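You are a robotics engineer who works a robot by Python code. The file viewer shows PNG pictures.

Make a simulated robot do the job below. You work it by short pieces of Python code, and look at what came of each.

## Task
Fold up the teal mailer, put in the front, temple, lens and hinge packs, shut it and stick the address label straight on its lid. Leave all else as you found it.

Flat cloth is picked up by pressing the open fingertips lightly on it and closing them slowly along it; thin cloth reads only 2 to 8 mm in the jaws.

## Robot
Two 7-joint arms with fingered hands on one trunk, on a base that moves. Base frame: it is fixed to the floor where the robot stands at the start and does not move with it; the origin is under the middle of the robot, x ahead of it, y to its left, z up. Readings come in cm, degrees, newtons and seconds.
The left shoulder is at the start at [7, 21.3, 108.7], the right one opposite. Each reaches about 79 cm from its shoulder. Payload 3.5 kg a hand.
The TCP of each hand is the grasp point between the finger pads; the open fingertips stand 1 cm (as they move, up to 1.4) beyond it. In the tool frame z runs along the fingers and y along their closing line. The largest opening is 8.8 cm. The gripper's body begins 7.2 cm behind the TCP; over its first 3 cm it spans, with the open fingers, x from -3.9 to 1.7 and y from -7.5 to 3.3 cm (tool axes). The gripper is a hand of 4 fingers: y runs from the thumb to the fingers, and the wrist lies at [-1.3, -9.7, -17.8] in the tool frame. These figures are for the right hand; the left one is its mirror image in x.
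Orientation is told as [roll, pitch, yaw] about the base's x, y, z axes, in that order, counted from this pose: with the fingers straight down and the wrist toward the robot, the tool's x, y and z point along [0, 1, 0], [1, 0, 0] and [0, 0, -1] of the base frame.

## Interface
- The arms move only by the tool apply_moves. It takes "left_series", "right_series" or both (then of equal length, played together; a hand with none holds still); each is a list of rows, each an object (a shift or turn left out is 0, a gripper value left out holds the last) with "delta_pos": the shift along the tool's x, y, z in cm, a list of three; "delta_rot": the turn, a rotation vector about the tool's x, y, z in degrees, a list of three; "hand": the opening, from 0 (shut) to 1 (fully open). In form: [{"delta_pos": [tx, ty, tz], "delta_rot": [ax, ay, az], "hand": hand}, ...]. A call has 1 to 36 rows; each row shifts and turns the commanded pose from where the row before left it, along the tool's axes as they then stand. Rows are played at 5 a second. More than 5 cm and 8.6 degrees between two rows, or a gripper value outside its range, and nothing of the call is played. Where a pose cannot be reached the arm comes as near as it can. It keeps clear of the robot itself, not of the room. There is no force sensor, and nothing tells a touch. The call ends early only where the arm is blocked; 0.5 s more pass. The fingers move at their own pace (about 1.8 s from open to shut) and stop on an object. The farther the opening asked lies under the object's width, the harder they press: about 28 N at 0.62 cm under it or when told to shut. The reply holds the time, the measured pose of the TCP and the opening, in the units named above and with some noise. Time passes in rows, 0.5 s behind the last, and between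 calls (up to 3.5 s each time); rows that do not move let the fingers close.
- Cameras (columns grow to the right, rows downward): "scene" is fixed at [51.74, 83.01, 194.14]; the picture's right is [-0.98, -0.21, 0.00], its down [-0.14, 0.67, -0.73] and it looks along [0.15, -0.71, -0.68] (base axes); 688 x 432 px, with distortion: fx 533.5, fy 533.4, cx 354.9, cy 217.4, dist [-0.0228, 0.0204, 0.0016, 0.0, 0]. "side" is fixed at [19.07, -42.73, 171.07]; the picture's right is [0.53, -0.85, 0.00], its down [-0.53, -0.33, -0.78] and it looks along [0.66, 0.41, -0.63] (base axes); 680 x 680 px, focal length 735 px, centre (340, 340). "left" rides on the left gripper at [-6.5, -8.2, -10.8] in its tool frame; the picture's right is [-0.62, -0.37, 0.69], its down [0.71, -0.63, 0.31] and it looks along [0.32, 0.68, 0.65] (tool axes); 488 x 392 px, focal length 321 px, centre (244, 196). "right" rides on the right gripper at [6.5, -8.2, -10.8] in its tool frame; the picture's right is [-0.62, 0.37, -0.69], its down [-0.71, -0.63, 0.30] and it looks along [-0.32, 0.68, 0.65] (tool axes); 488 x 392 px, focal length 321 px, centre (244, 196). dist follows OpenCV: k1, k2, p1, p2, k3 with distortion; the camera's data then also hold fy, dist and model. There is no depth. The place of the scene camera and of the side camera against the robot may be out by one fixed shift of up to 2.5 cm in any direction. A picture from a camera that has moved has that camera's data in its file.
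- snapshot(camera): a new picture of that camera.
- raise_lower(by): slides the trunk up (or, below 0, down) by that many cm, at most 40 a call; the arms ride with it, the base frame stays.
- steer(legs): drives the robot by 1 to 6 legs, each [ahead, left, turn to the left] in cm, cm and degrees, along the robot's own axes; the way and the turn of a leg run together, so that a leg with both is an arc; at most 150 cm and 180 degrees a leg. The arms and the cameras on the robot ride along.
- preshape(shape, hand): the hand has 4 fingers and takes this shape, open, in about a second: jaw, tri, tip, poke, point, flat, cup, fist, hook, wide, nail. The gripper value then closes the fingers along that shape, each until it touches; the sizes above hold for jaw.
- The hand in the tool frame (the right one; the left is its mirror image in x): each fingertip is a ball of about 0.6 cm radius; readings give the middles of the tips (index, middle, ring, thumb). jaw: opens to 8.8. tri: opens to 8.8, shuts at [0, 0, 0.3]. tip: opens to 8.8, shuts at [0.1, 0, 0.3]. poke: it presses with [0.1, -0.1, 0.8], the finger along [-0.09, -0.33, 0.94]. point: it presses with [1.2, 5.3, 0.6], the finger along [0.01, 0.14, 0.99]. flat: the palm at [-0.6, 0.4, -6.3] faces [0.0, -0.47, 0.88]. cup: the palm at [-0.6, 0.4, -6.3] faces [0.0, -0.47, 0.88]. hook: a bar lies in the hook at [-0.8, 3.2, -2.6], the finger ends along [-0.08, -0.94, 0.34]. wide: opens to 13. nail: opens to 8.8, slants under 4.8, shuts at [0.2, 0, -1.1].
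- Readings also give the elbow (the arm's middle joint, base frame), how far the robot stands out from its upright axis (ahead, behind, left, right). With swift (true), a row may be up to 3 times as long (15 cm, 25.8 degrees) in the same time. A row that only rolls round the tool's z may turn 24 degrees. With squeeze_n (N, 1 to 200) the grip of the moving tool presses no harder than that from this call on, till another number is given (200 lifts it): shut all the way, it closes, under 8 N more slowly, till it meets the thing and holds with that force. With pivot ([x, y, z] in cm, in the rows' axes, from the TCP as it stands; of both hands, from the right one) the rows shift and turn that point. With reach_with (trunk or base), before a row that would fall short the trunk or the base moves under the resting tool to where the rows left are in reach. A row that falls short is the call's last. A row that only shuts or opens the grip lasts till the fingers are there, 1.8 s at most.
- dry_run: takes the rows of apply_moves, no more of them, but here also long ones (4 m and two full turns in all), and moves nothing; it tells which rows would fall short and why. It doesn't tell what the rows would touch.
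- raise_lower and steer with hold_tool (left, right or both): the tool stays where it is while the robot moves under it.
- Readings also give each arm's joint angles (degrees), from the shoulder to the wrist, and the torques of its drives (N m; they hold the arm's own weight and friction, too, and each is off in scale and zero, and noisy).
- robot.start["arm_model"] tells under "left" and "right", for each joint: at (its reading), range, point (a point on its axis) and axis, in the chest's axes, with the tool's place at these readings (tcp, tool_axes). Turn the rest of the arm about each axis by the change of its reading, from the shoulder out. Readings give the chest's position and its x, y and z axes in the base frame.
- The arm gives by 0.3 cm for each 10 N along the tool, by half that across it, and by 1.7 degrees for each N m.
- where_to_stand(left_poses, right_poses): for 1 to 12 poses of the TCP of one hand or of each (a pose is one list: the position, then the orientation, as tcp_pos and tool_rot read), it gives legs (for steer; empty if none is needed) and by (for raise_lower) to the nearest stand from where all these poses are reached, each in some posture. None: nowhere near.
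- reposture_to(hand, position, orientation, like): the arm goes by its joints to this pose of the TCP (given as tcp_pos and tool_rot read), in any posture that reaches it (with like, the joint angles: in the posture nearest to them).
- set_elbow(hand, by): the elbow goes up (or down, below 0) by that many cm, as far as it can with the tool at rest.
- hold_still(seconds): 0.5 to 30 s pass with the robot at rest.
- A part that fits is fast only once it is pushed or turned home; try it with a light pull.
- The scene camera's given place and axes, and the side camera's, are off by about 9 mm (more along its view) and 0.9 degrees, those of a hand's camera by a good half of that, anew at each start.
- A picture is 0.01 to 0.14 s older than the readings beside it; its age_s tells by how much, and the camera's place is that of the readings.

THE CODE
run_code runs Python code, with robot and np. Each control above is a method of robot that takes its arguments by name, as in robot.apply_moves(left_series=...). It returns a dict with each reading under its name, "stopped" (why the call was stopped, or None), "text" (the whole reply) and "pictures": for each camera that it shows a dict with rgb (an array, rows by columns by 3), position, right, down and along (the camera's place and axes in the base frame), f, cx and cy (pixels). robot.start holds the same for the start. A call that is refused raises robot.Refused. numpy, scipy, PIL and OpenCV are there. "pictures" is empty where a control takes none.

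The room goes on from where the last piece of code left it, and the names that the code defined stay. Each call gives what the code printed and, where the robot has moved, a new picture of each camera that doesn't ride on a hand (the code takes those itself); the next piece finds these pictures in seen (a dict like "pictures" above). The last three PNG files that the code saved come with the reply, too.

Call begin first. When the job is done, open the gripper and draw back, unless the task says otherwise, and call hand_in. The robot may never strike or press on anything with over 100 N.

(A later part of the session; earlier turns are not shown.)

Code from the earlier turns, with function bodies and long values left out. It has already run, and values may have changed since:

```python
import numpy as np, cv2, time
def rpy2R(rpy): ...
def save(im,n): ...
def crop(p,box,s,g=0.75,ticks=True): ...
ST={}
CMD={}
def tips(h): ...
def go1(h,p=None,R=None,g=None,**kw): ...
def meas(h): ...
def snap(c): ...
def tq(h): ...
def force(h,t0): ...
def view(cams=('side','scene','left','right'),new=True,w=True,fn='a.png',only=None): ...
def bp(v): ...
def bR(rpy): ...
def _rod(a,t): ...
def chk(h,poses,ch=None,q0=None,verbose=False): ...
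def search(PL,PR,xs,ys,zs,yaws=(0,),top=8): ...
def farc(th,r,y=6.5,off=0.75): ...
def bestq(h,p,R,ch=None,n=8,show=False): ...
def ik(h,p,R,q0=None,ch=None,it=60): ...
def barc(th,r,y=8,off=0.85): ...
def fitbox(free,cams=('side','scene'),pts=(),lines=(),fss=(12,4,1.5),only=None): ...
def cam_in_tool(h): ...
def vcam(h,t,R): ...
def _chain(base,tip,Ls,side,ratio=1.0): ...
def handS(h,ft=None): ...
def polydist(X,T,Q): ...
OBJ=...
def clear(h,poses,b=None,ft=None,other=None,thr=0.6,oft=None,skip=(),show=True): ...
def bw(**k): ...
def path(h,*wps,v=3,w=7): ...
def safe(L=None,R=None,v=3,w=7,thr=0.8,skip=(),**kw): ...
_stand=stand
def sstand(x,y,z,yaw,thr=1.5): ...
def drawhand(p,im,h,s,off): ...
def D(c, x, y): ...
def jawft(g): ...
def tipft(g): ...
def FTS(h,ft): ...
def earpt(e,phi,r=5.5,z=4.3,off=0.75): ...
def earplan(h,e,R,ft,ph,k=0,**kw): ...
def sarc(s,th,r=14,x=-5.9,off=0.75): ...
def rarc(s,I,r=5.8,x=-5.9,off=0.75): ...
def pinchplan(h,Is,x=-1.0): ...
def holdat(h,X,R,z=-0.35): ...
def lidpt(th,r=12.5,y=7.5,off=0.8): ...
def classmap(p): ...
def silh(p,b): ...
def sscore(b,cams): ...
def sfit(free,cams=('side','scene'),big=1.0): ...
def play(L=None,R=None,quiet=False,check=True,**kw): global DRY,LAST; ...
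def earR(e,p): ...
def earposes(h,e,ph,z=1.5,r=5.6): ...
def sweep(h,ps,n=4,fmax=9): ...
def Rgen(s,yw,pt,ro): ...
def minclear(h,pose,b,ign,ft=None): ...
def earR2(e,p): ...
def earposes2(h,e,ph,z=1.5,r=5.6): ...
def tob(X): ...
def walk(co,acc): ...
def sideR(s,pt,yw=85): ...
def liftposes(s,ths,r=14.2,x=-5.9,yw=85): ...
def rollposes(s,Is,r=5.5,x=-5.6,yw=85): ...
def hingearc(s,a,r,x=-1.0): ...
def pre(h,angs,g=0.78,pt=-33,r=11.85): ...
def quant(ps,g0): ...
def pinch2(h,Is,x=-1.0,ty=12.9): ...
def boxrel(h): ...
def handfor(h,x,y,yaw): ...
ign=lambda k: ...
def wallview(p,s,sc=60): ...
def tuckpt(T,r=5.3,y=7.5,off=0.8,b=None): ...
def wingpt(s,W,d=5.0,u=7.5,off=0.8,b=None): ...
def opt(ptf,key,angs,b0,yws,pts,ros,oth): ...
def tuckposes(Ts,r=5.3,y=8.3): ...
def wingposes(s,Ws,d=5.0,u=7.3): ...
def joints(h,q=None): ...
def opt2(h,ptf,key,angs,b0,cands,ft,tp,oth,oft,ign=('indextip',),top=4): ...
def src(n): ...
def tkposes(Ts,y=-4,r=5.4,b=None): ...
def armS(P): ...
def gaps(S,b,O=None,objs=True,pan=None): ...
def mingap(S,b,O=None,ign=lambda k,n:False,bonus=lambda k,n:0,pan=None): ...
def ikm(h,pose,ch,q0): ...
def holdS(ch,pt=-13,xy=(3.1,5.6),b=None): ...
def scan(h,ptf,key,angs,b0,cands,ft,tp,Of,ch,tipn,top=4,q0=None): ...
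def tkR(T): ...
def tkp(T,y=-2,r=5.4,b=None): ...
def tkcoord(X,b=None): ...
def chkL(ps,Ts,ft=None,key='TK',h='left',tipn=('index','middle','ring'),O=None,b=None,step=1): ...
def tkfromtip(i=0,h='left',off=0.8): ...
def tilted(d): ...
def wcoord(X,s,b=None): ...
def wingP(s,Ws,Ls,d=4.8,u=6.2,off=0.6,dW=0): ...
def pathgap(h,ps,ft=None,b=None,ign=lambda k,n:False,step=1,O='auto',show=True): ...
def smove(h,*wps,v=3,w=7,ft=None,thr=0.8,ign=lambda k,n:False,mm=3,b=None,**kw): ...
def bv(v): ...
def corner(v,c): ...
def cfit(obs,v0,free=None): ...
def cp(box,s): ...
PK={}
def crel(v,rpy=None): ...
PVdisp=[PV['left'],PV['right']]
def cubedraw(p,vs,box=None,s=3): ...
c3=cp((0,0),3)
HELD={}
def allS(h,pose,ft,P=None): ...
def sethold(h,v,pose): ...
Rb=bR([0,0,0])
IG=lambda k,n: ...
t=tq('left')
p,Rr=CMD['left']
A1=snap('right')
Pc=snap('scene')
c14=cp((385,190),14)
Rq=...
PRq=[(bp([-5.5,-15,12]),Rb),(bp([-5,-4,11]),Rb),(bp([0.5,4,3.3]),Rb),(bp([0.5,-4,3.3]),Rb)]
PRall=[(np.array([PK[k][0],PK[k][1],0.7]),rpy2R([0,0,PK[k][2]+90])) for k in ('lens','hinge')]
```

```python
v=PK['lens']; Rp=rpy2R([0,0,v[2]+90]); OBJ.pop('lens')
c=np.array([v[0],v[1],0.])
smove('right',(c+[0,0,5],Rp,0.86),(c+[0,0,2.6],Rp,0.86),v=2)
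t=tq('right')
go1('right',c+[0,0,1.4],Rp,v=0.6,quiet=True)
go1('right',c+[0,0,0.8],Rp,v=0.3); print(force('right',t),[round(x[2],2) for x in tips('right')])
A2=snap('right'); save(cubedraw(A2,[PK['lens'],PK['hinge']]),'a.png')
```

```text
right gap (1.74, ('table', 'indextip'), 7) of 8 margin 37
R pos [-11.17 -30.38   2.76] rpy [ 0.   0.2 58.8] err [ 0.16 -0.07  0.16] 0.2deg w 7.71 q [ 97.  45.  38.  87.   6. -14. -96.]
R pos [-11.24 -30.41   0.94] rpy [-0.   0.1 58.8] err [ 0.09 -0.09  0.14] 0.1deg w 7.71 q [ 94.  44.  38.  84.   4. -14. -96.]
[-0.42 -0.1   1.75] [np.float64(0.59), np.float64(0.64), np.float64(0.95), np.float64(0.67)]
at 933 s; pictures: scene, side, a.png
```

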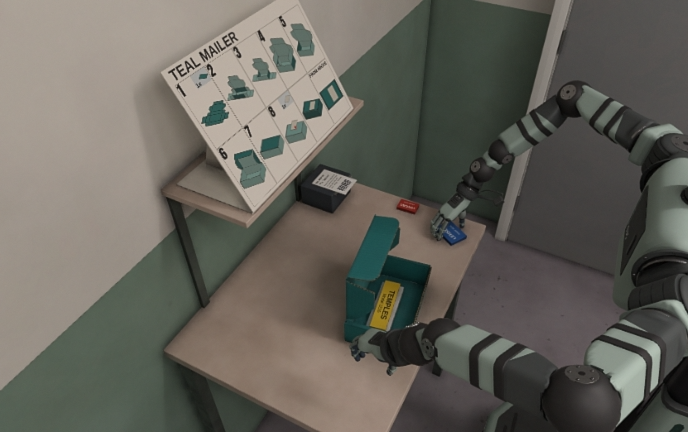

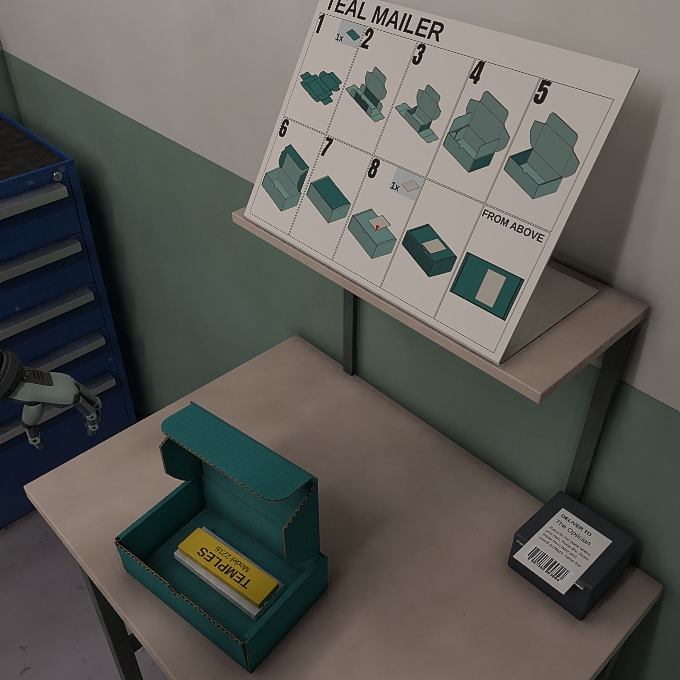

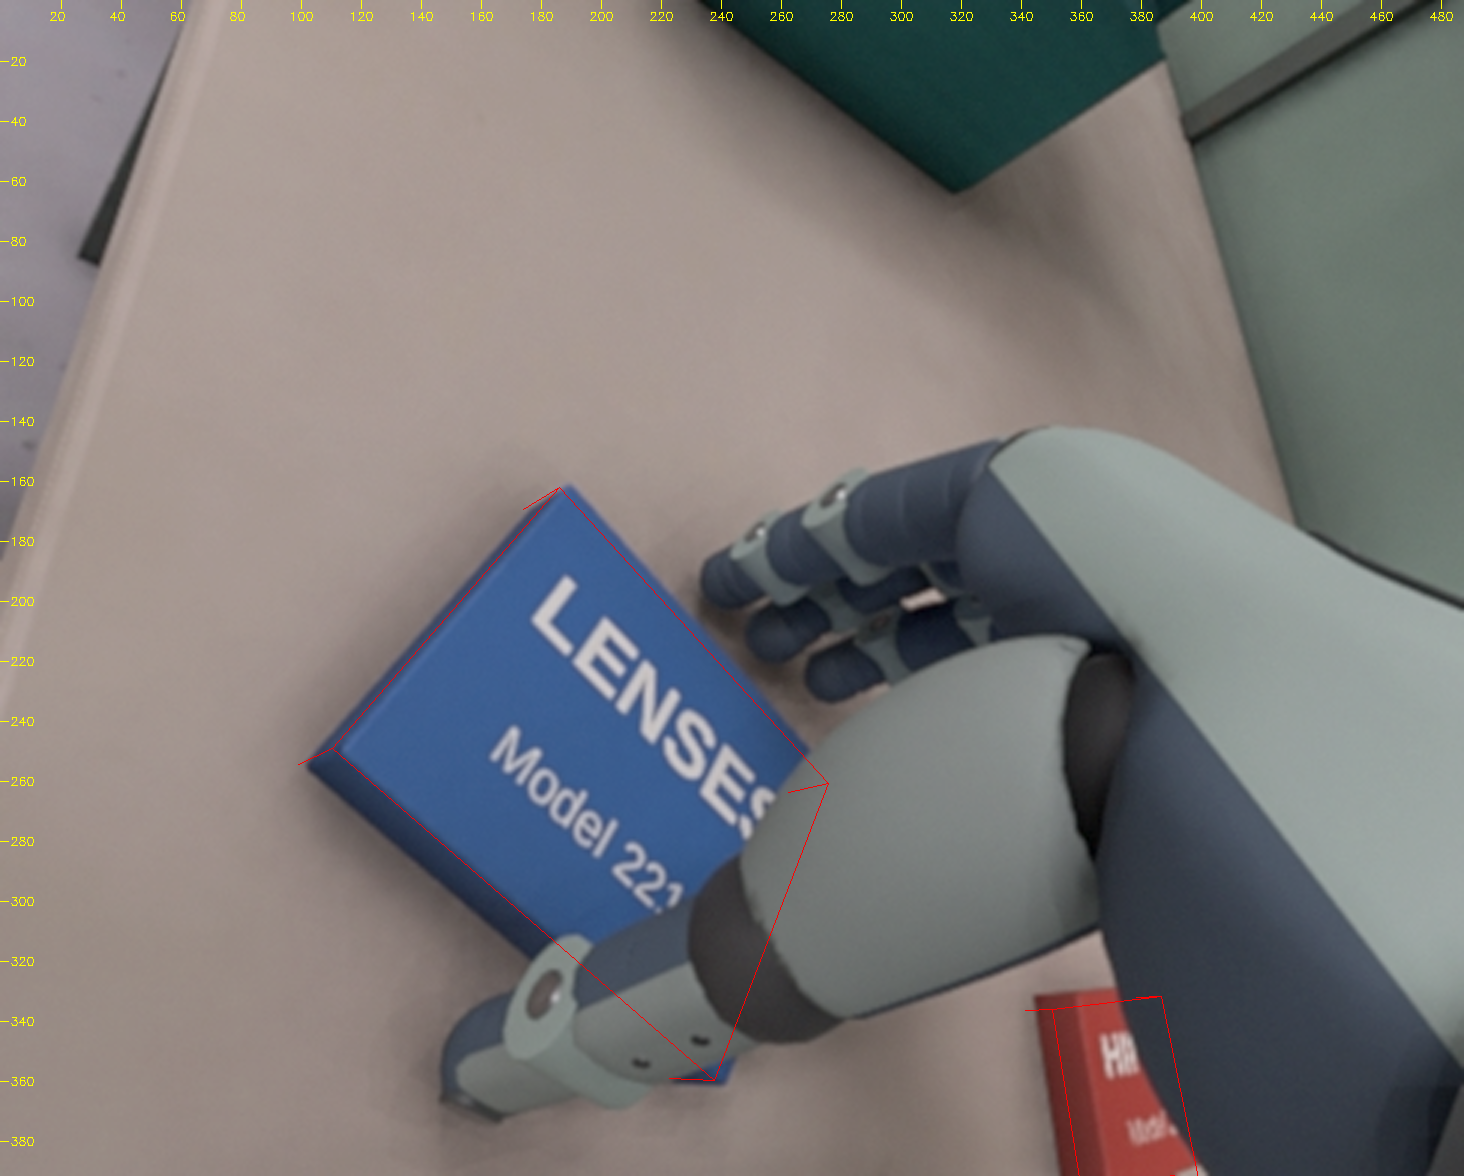

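```python
go1('right',c+[0,0,0.55],Rp,v=0.3); print(force('right',t),[round(x[2],2) for x in tips('right')])
p,Rr=CMD['right']
play(R=[(p,Rr,g) for g in (0.8,0.74,0.68,0.62,0.55,0.5,0.5)],squeeze_n=12)
print(ST['right_fingertips'])
go1('right',p+[0,0,3],Rr,v=0.8)
A4=snap('right'); v=PK['lens'].copy(); v[6]+=3; save(cubedraw(A4,[v]),'a.png'); save(cubedraw(snap('scene'),[v],(385,190,480,255),10),'b.png')
```

```text
R pos [-11.14 -30.42   0.8 ] rpy [ 0.1 -0.  58.7] err [ 0.19 -0.1   0.25] 0.2deg w 7.69 q [ 94.  44.  38.  84.   4. -14. -96.]
[0.13 0.11 2.51] [np.float64(0.46), np.float64(0.52), np.float64(0.82), np.float64(0.52)]
R pos [-11.16 -30.39   0.79] rpy [ 0.1  0.1 58.7] err [ 0.17 -0.07  0.24] 0.2deg w 5.37 q [ 94.  44.  38.  84.   4. -14. -96.]
[[0.52, 3.27, 0.29], [-0.96, 3.44, 0.25], [-2.34, 3.38, -0.02], [-0.07, -3.2, 0.3]]
R pos [-11.06 -30.35   3.62] rpy [ 0.2  0.4 58.7] err [ 0.28 -0.04  0.07] 0.5deg w 5.34 q [ 99.  46.  39.  88.   8. -14. -96.]
at 936 s; pictures: scene, side, a.png, b.png
```

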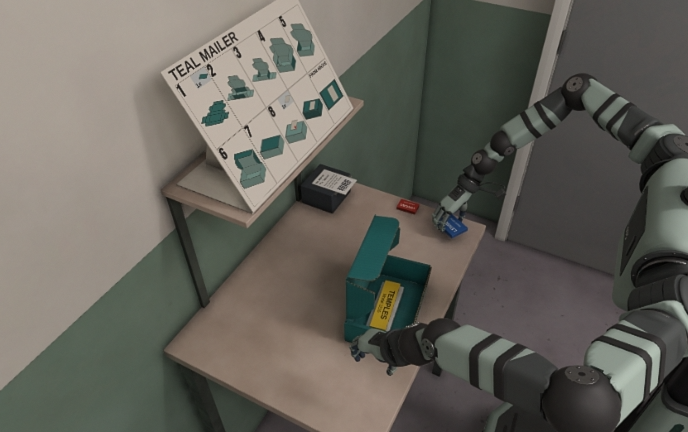

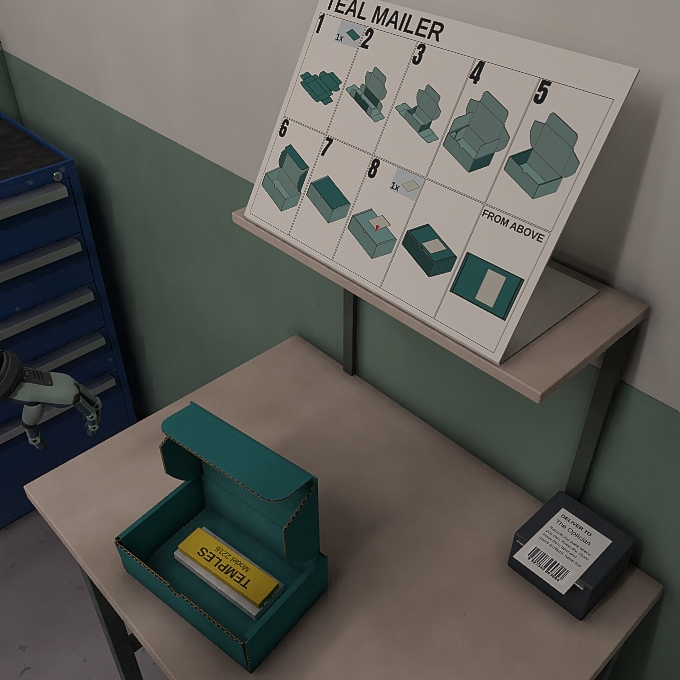

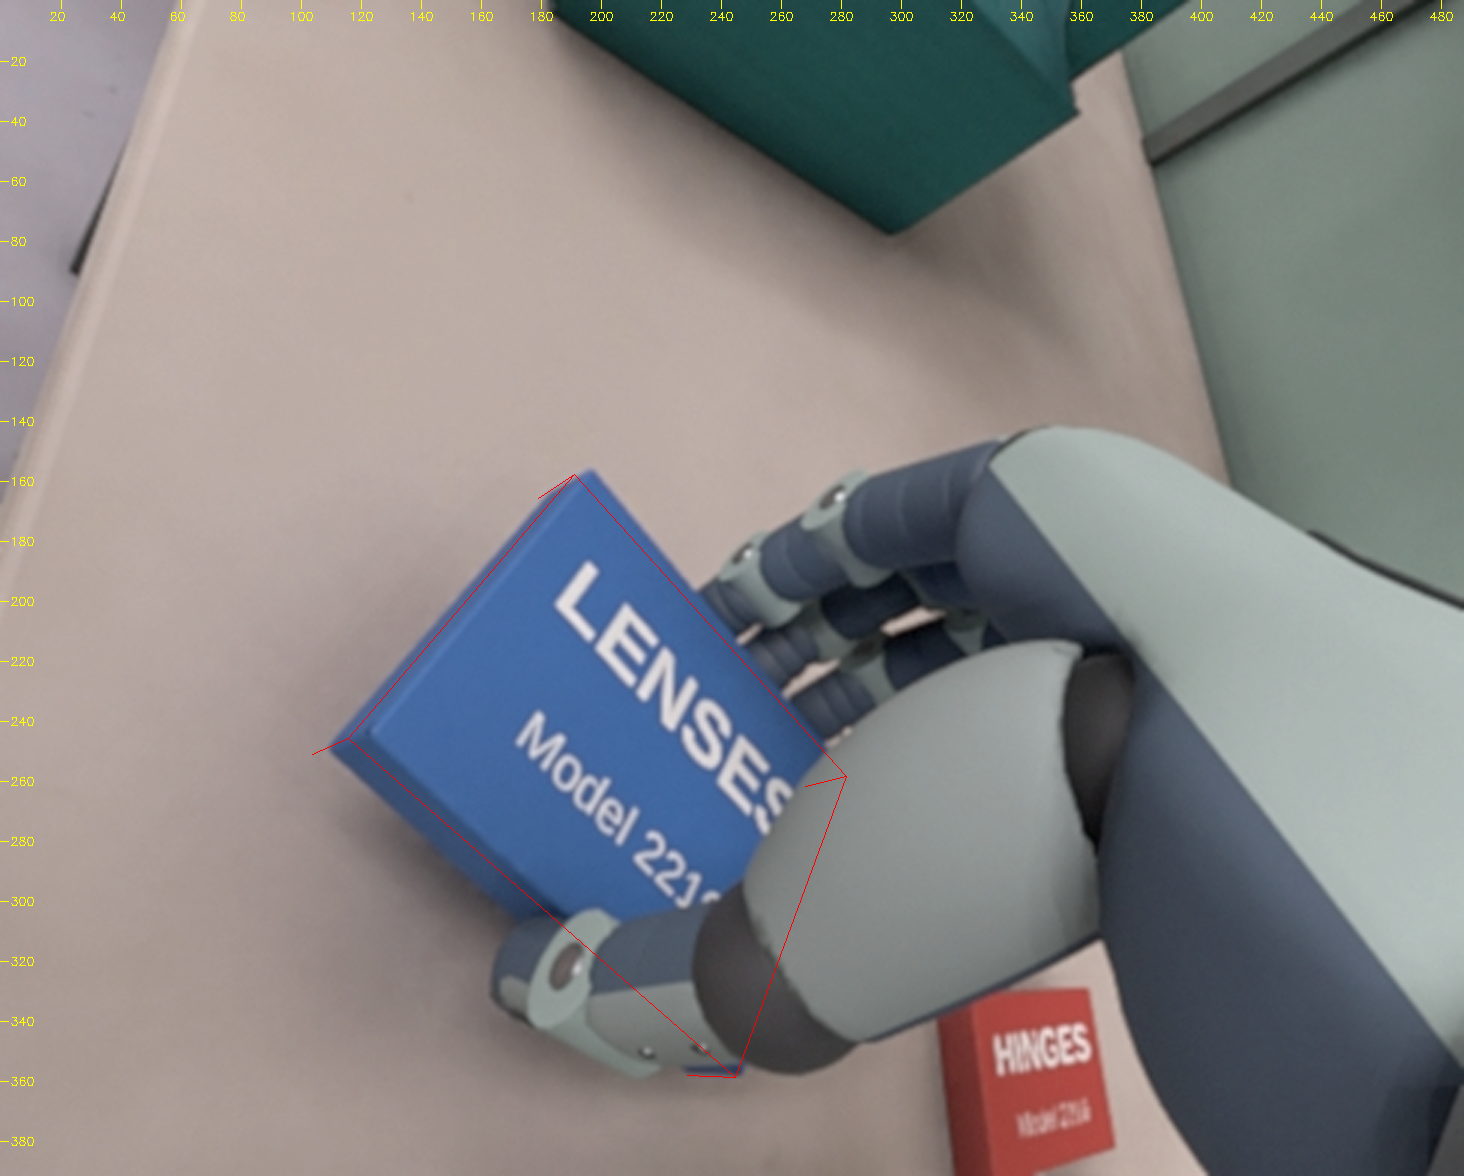

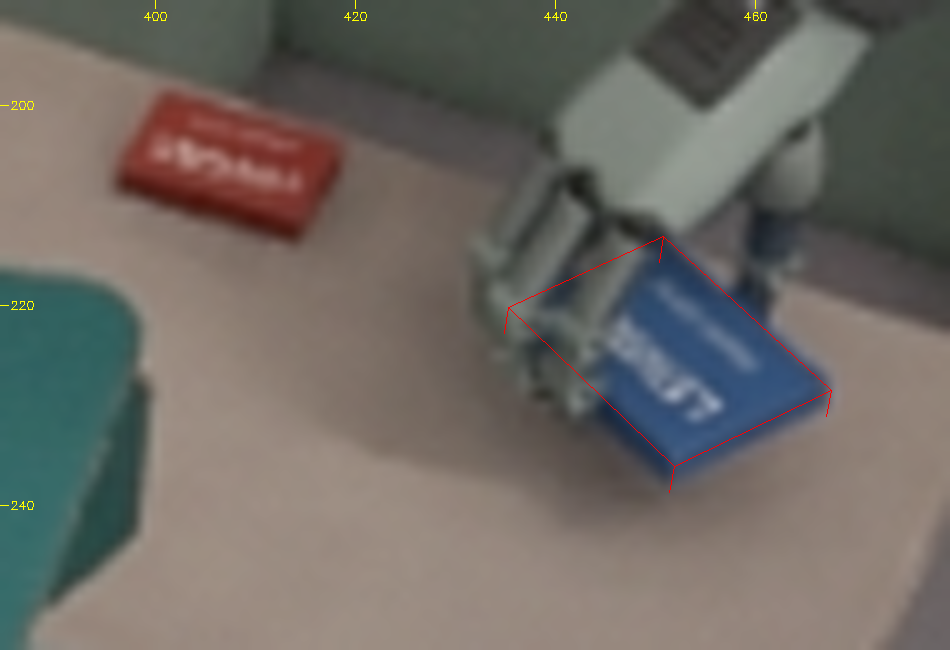

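```python
sethold('right',v,meas('right'))
smove('right',([-10.5,-28,8],Rp),(bp([-5,-19,12]),bR([0,0,15])),v=2,w=5)
_stand(-66,12,42,5,hold_tool='right')
smove('right',(bp([-5.8,-12,11.7]),Rb),(bp([-5.3,3.0,11.5]),Rb),(bp([-2.0,3.5,9.5]),Rb),(bp([0.4,3.5,6]),Rb),(bp([0.5,3.5,4.4]),Rb),v=1.6,w=5,ign=IG)
view()
```

```text
right gap (4.37, ('table', 'thumbtip'), 0) of 11 margin 44
R pos [ -8.5  -16.36  11.82] rpy [ 0.1 -0.3 23.7] err [ 0.19  0.08 -0.01] 0.3deg w 5.53 q [106.  27.  52. 100.  33.  20. -43.]
chest [-66.17  12.06  41.69]
L pos [-18.11  50.32  15.79] rpy [ -0.1  -0.3 -13.8] err [0. 0. 0.] 0.0deg w 5.05 q [128.  65.  33. 105.  29.   2. -73.]
R pos [ -8.62 -16.4   11.81] rpy [-0.1  0.  23.7] err [0. 0. 0.] 0.0deg w 5.5 q [113.  59.  40.  94.  23.   1. -73.]
right gap (1.39, ('WR', 'middle'), 5) of 23 margin 37
R pos [-6.76  6.8   4.22] rpy [ 0.1 -0.1  8.9] err [-0.08  0.17 -0.01] 0.2deg w 5.52 q [ 94.  18.  50.  83.  34.  24. -30.]
at 951 s; pictures: scene, side, a.png
```

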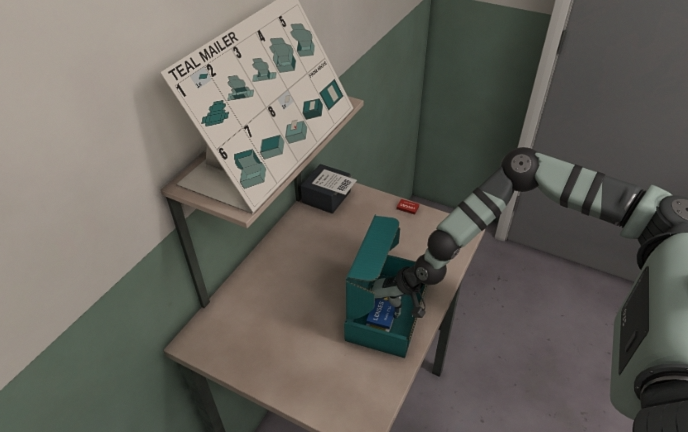

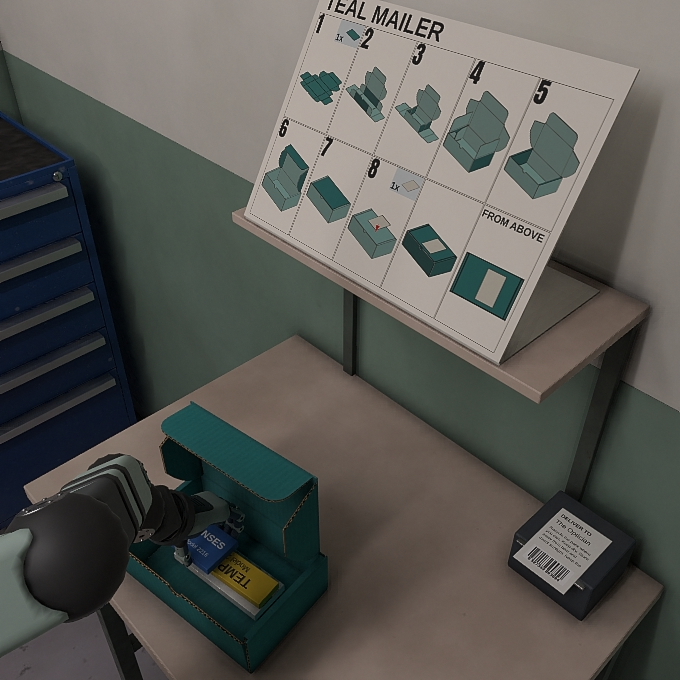

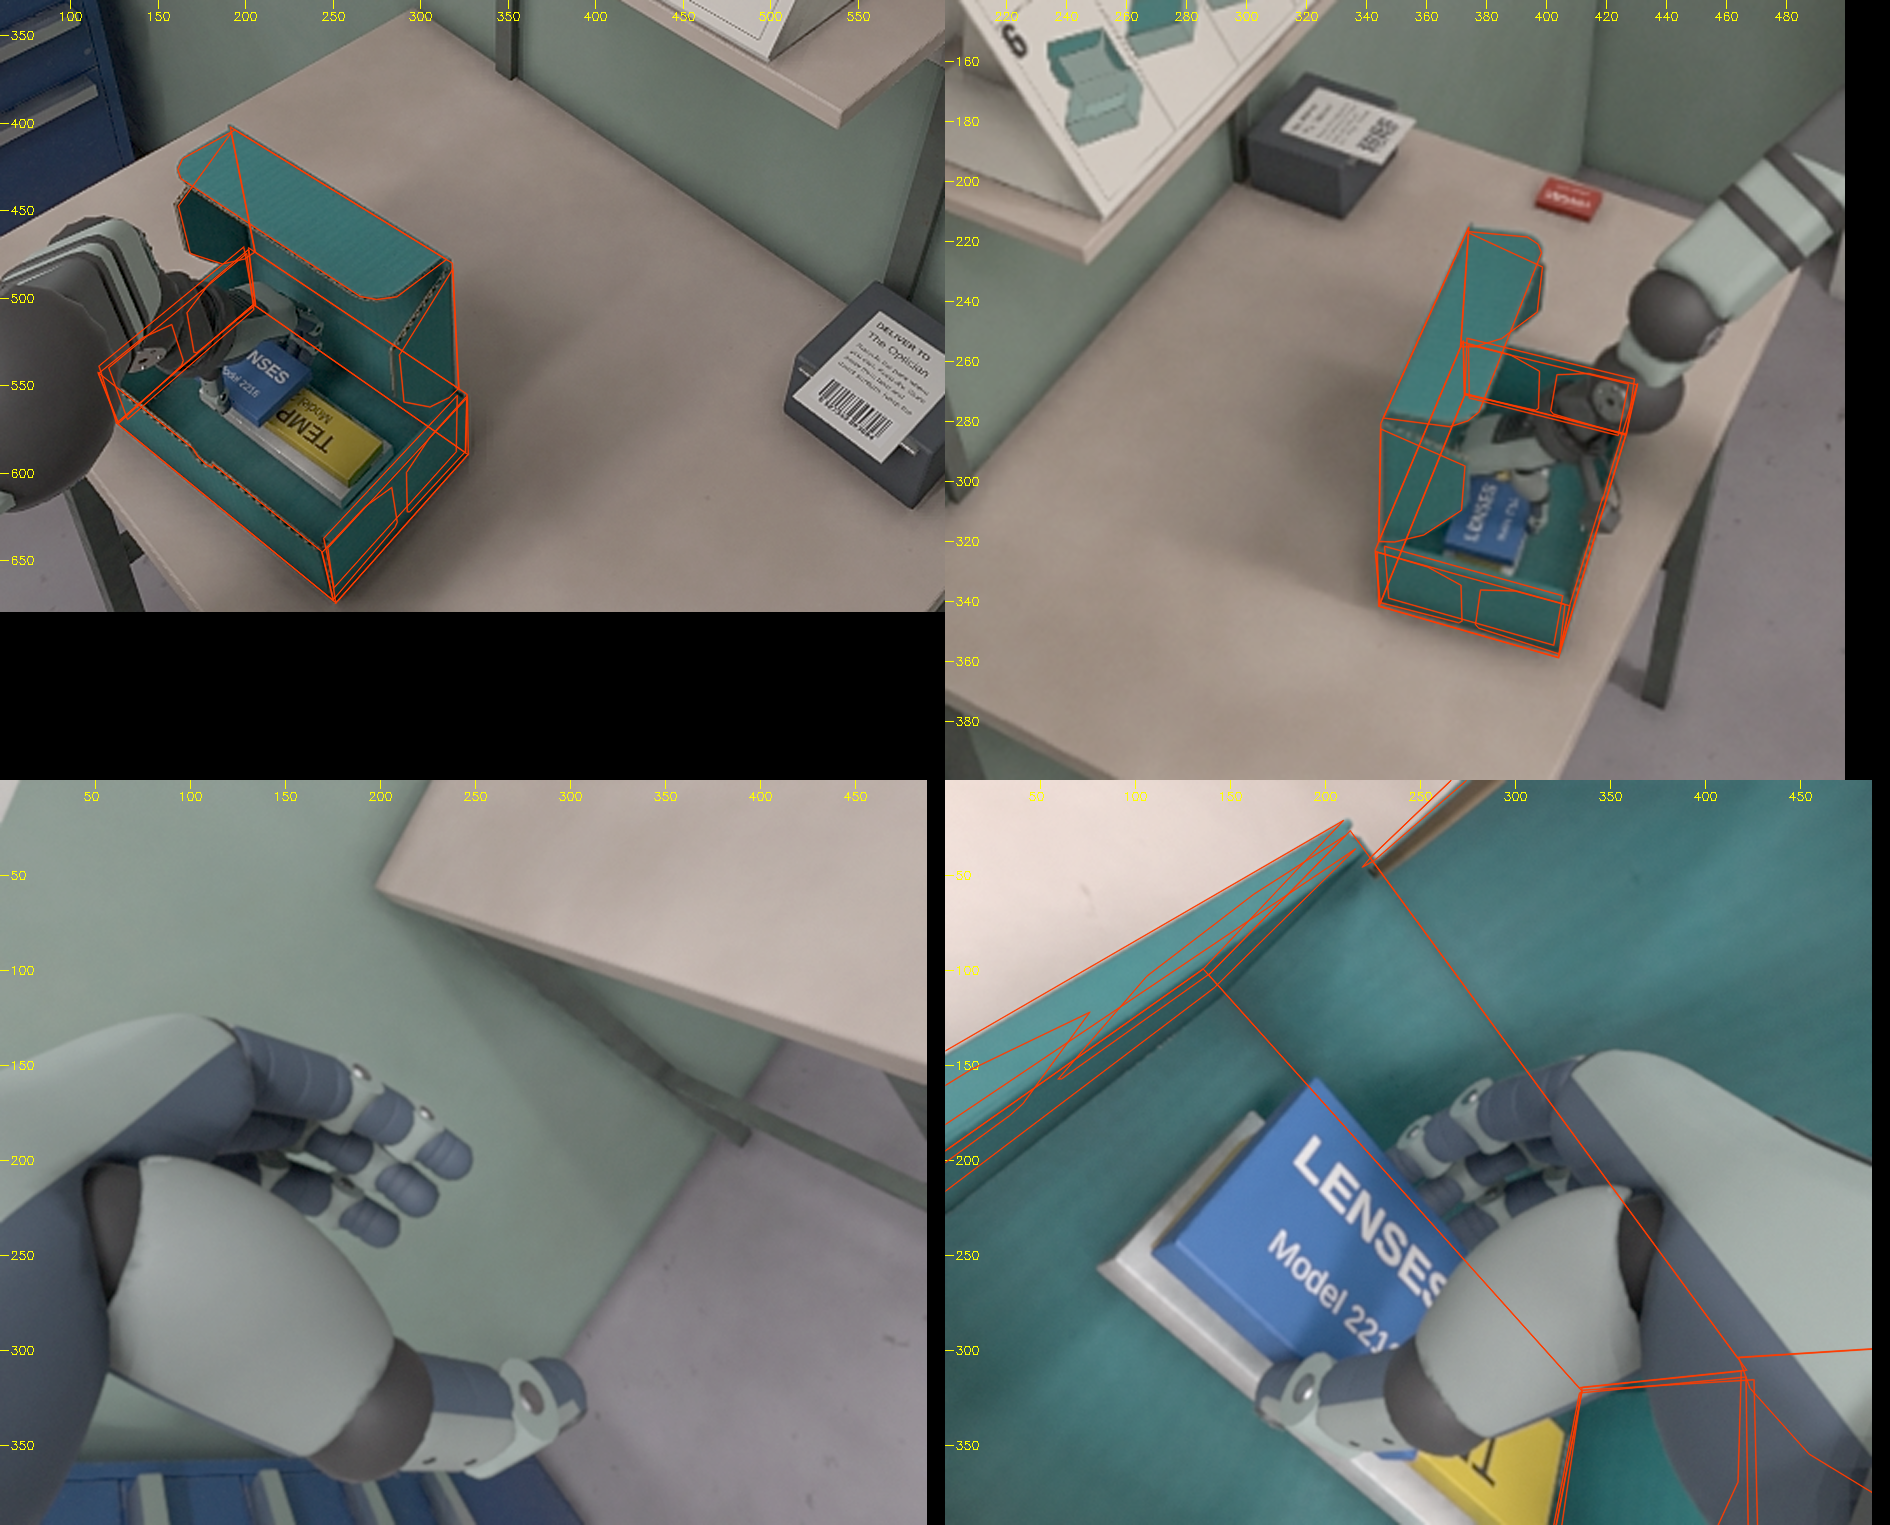

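```python
t=tq('right')
for z in (3.9,3.55):
    go1('right',bp([0.55,3.4,z]),Rb,v=0.3); print(force('right',t))
p,Rr=CMD['right']
play(R=[(p,Rr,g) for g in (0.65,0.71,0.77,0.77)]); HELD.pop('right')
smove('right',(bp([0.4,3.4,6]),Rb),(bp([-2,3,9.5]),Rb),(bp([-5.8,2,11.7]),Rb),v=1.5,ign=IG,thr=0.5)
smove('right',(bp([-6.5,-12,12.5]),Rb),(bp([-4,-21,13]),bR([0,0,25])),v=2.5)
view()
```

```text
R pos [-6.61  6.59  3.78] rpy [ 0.1 -0.1  8.9] err [0.01 0.05 0.05] 0.2deg w 5.52 q [ 94.  18.  49.  82.  33.  24. -30.]
[-0.89 -0.95  2.67]
R pos [-6.5  6.7  3.5] rpy [ 0.1 -0.1  8.9] err [0.11 0.16 0.12] 0.2deg w 5.52 q [ 94.  18.  49.  82.  33.  24. -30.]
[-2.49 -1.9   3.53]
R pos [-6.51  6.7   3.52] rpy [ 0.1 -0.1  8.9] err [0.1  0.16 0.14] 0.2deg w 6.97 q [ 94.  18.  49.  82.  33.  24. -30.]
right gap (1.35, ('LID', 'middle'), 0) of 9 margin 37
R pos [-12.62   4.33  11.71] rpy [ 0.1 -0.1  8.9] err [0.06 0.14 0.18] 0.2deg w 6.98 q [108.  28.  52. 108.  46.  29. -20.]
right gap (1.76, ('WR', 'middle'), 4) of 10 margin 34
R pos [ -7.2  -18.24  12.8 ] rpy [ 0.2 -0.2 33.8] err [ 0.2   0.02 -0.03] 0.3deg w 6.98 q [114.  58.  37.  86.  20. -13. -83.]
at 959 s; pictures: scene, side, a.png
```

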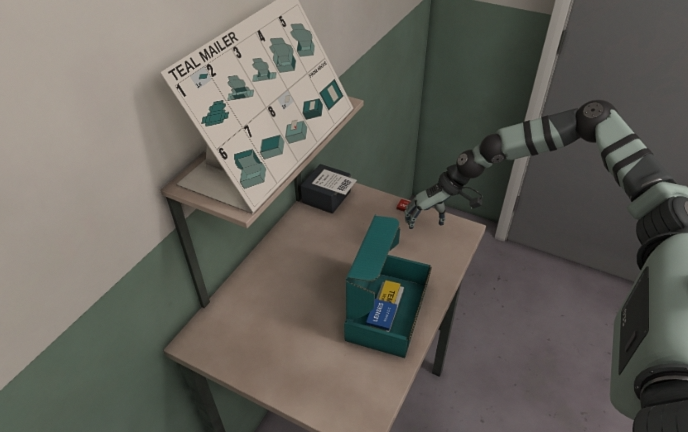

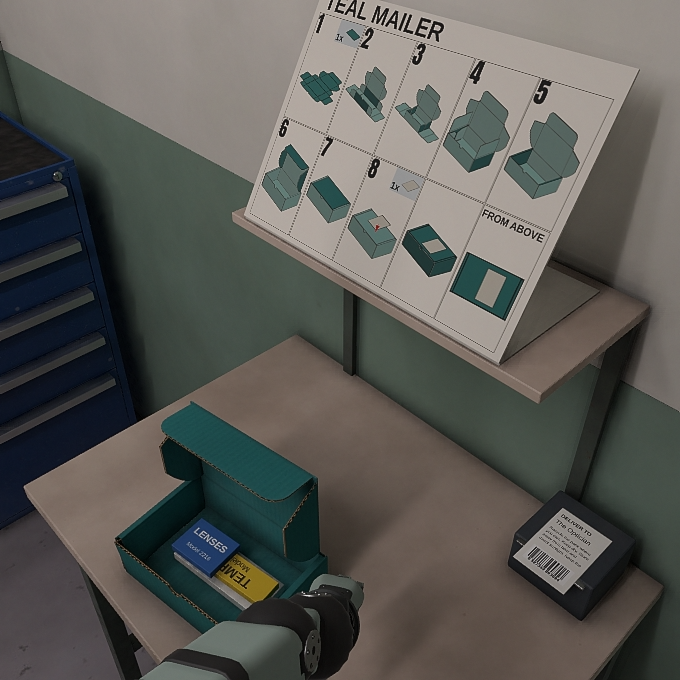

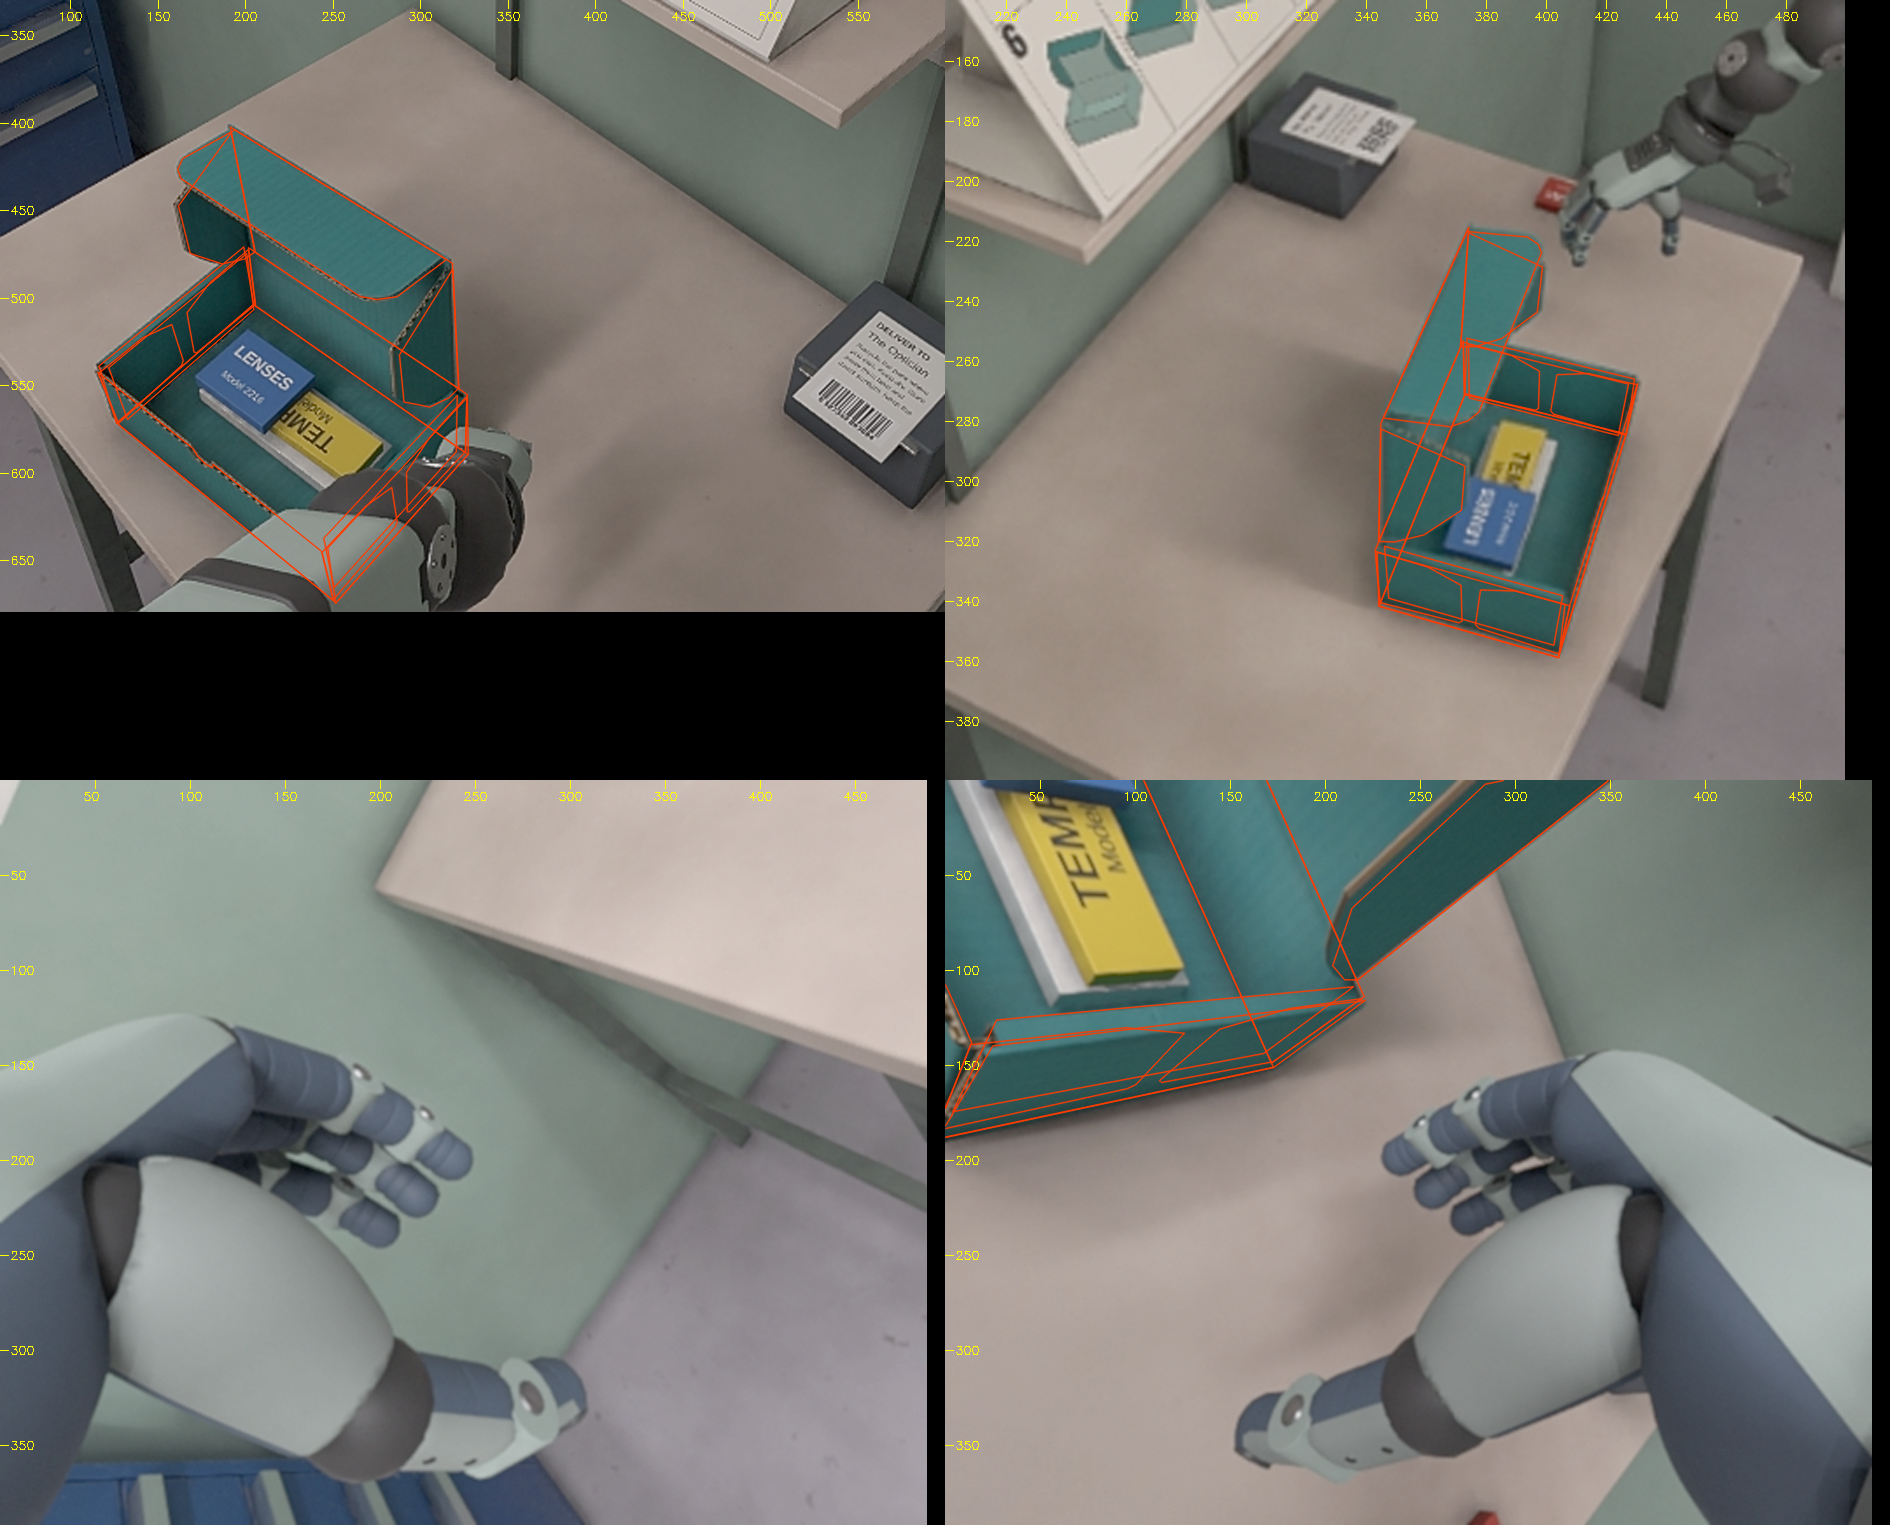

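```python
_stand(-60,-8,42,5,hold_tool='right')
v=PK['hinge']; Rp=rpy2R([0,0,3]); OBJ.pop('hinge')
smove('right',([-2,-31,9],rpy2R([0,0,15]),0.86),([1,-37,7],Rp,0.86))
A1=snap('right'); PVdisp.append(A1); save(cubedraw(A1,[PK['hinge']]),'a.png')
```

```text
chest [-60.13  -7.63  41.85]
L pos [-11.9   30.65  16.46] rpy [ -0.   -0.4 -13.9] err [0. 0. 0.] 0.0deg w 5.05 q [128.  65.  34. 105.  30.   2. -73.]
R pos [ -7.49 -17.83  12.83] rpy [ 0.2 -0.2 33.7] err [0. 0. 0.] 0.0deg w 6.98 q [111.  41.  46. 110.  26.  16. -57.]
right gap (6.32, ('table', 'indextip'), 7) of 8 margin 37
R pos [  1.04 -37.19   7.06] rpy [0.2 0.1 2.9] err [ 0.04 -0.19  0.06] 0.2deg w 7.79 q [103.  49.  40.  85.  22.  12. -52.]
at 966 s; pictures: scene, side, a.png
```

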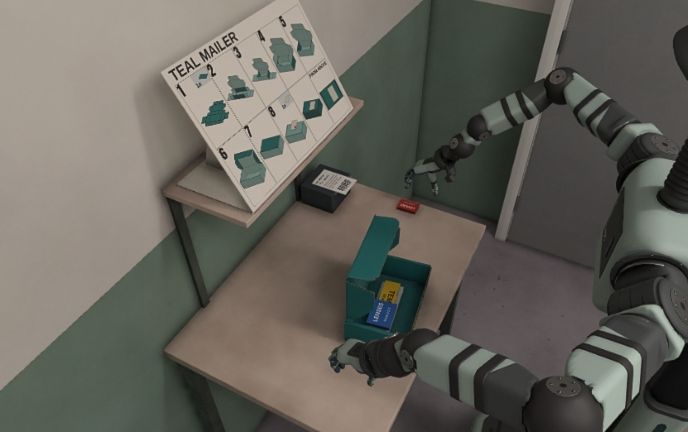

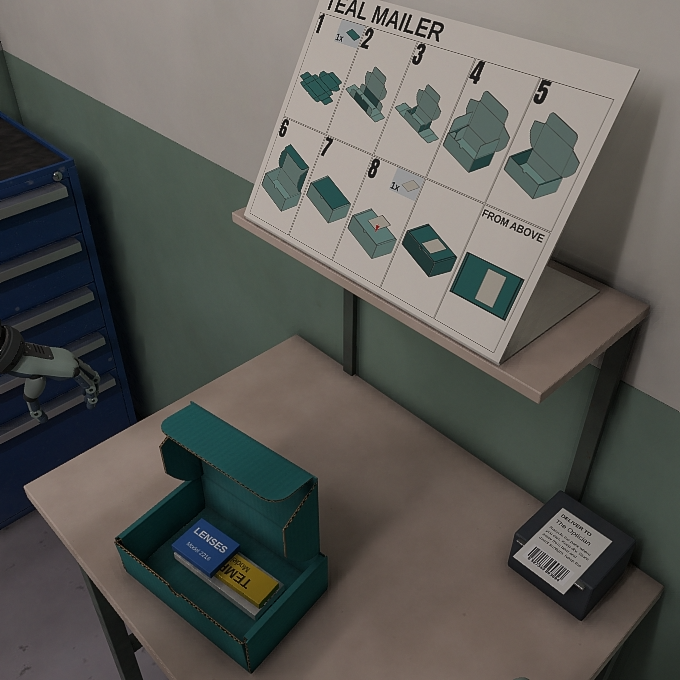

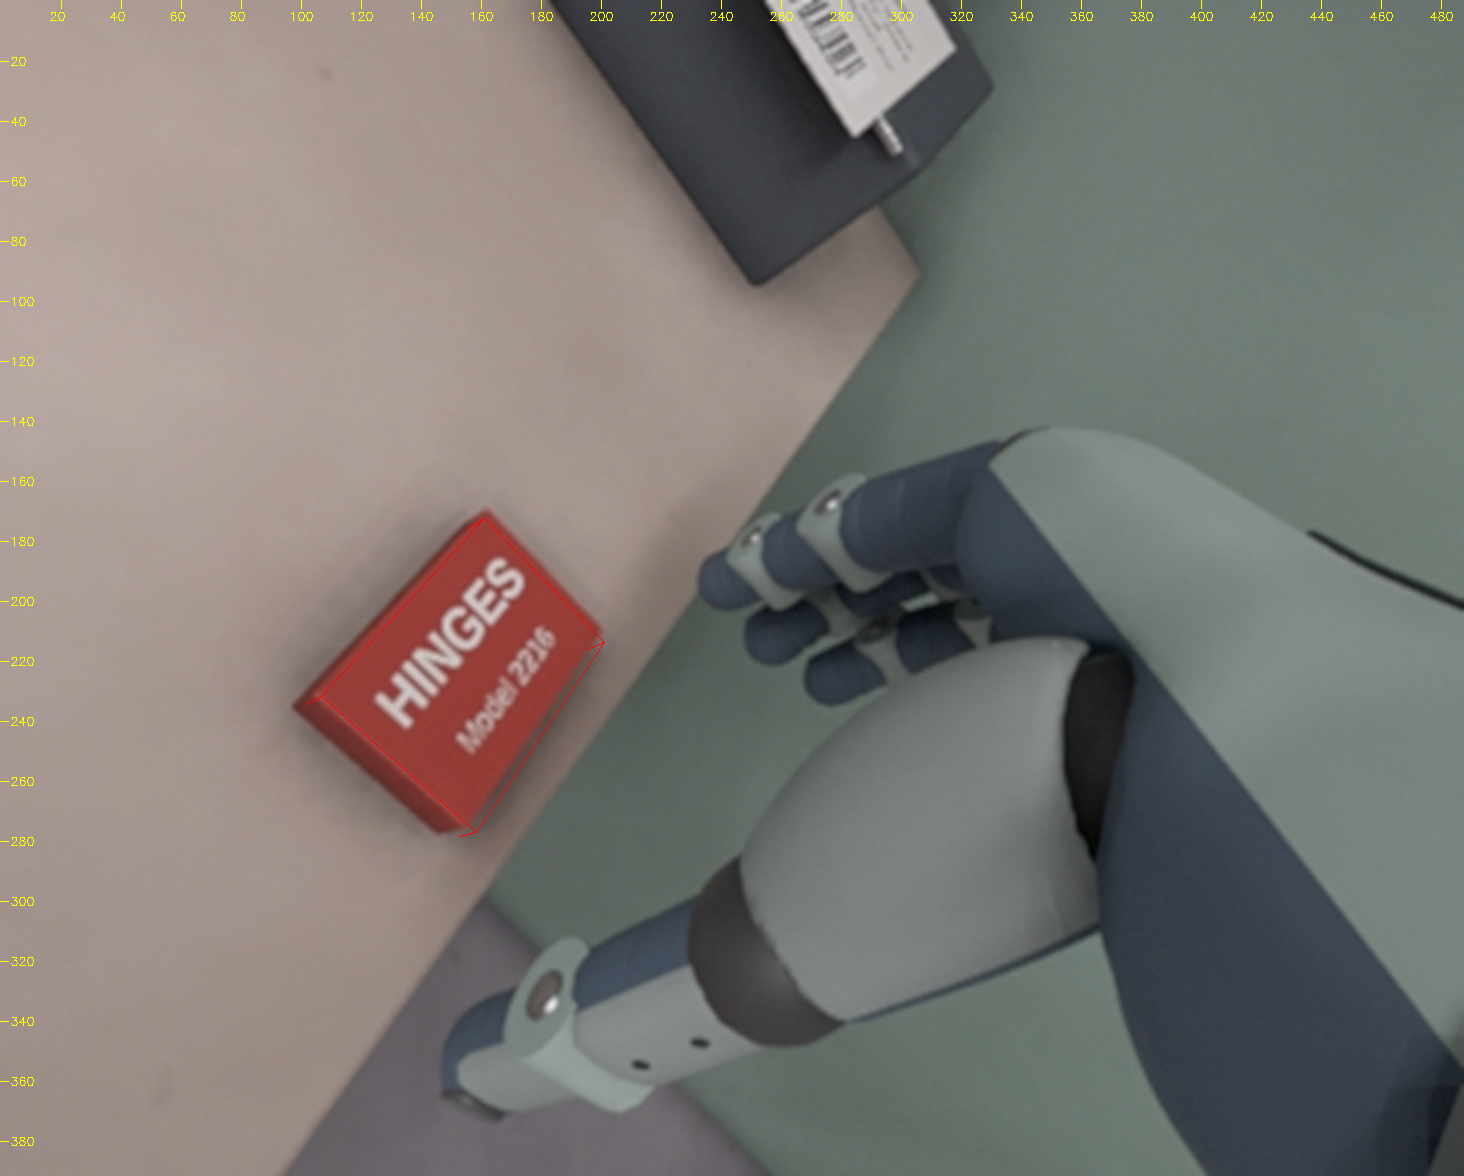

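```python
PK['hinge']=cfit([(A1,(-1,1,1),c3(325,696)),(A1,(1,1,1),c3(487,509)),(A1,(1,-1,1),c3(605,632)),(A1,(-1,-1,1),c3(466,829)),(A1,(-1,1,0),c3(292,707)),(A1,(-1,-1,0),c3(437,834)),
 (Pc,(-1,1,1),c14(420,315)),(Pc,(1,1,1),c14(165,243)),(Pc,(1,-1,1),c14(235,125)),(Pc,(-1,-1,1),c14(480,197))],[4.3,-35.5,3,5.8,4.2,1,-0.25],free=[0,1,2,3,4,5])
v=PK['hinge']; Rp=rpy2R([0,0,v[2]]); c=np.array([v[0],v[1]+0.25,0.])
smove('right',(c+[0,0,4.5],Rp,0.86),(c+[0,0,2.6],Rp,0.86),v=2)
t=tq('right')
go1('right',c+[0,0,1.4],Rp,v=0.6,quiet=True)
go1('right',c+[0,0,0.7],Rp,v=0.3); print(force('right',t),[round(x[2],2) for x in tips('right')])
A2=snap('right'); PVdisp.append(A2); save(cubedraw(A2,[PK['hinge']]),'a.png')
```

```text
fit [  4.03 -35.4    2.93   5.92   3.91   1.18  -0.25] rms 0.75
right gap (1.91, ('table', 'middletip'), 3) of 4 margin 63
R pos [  4.06 -35.41   2.47] rpy [0.  0.1 2.9] err [ 0.03 -0.26 -0.13] 0.1deg w 7.79 q [ 93.  40.  42.  70.  17.   8. -49.]
R pos [  4.13 -35.29   0.67] rpy [0.  0.1 2.9] err [ 0.09 -0.14 -0.03] 0.1deg w 7.8 q [ 90.  38.  41.  68.  15.   8. -49.]
[ 2.87 -0.14 -0.69] [np.float64(0.29), np.float64(0.27), np.float64(0.77), np.float64(0.48)]
at 970 s; pictures: scene, side, a.png
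```

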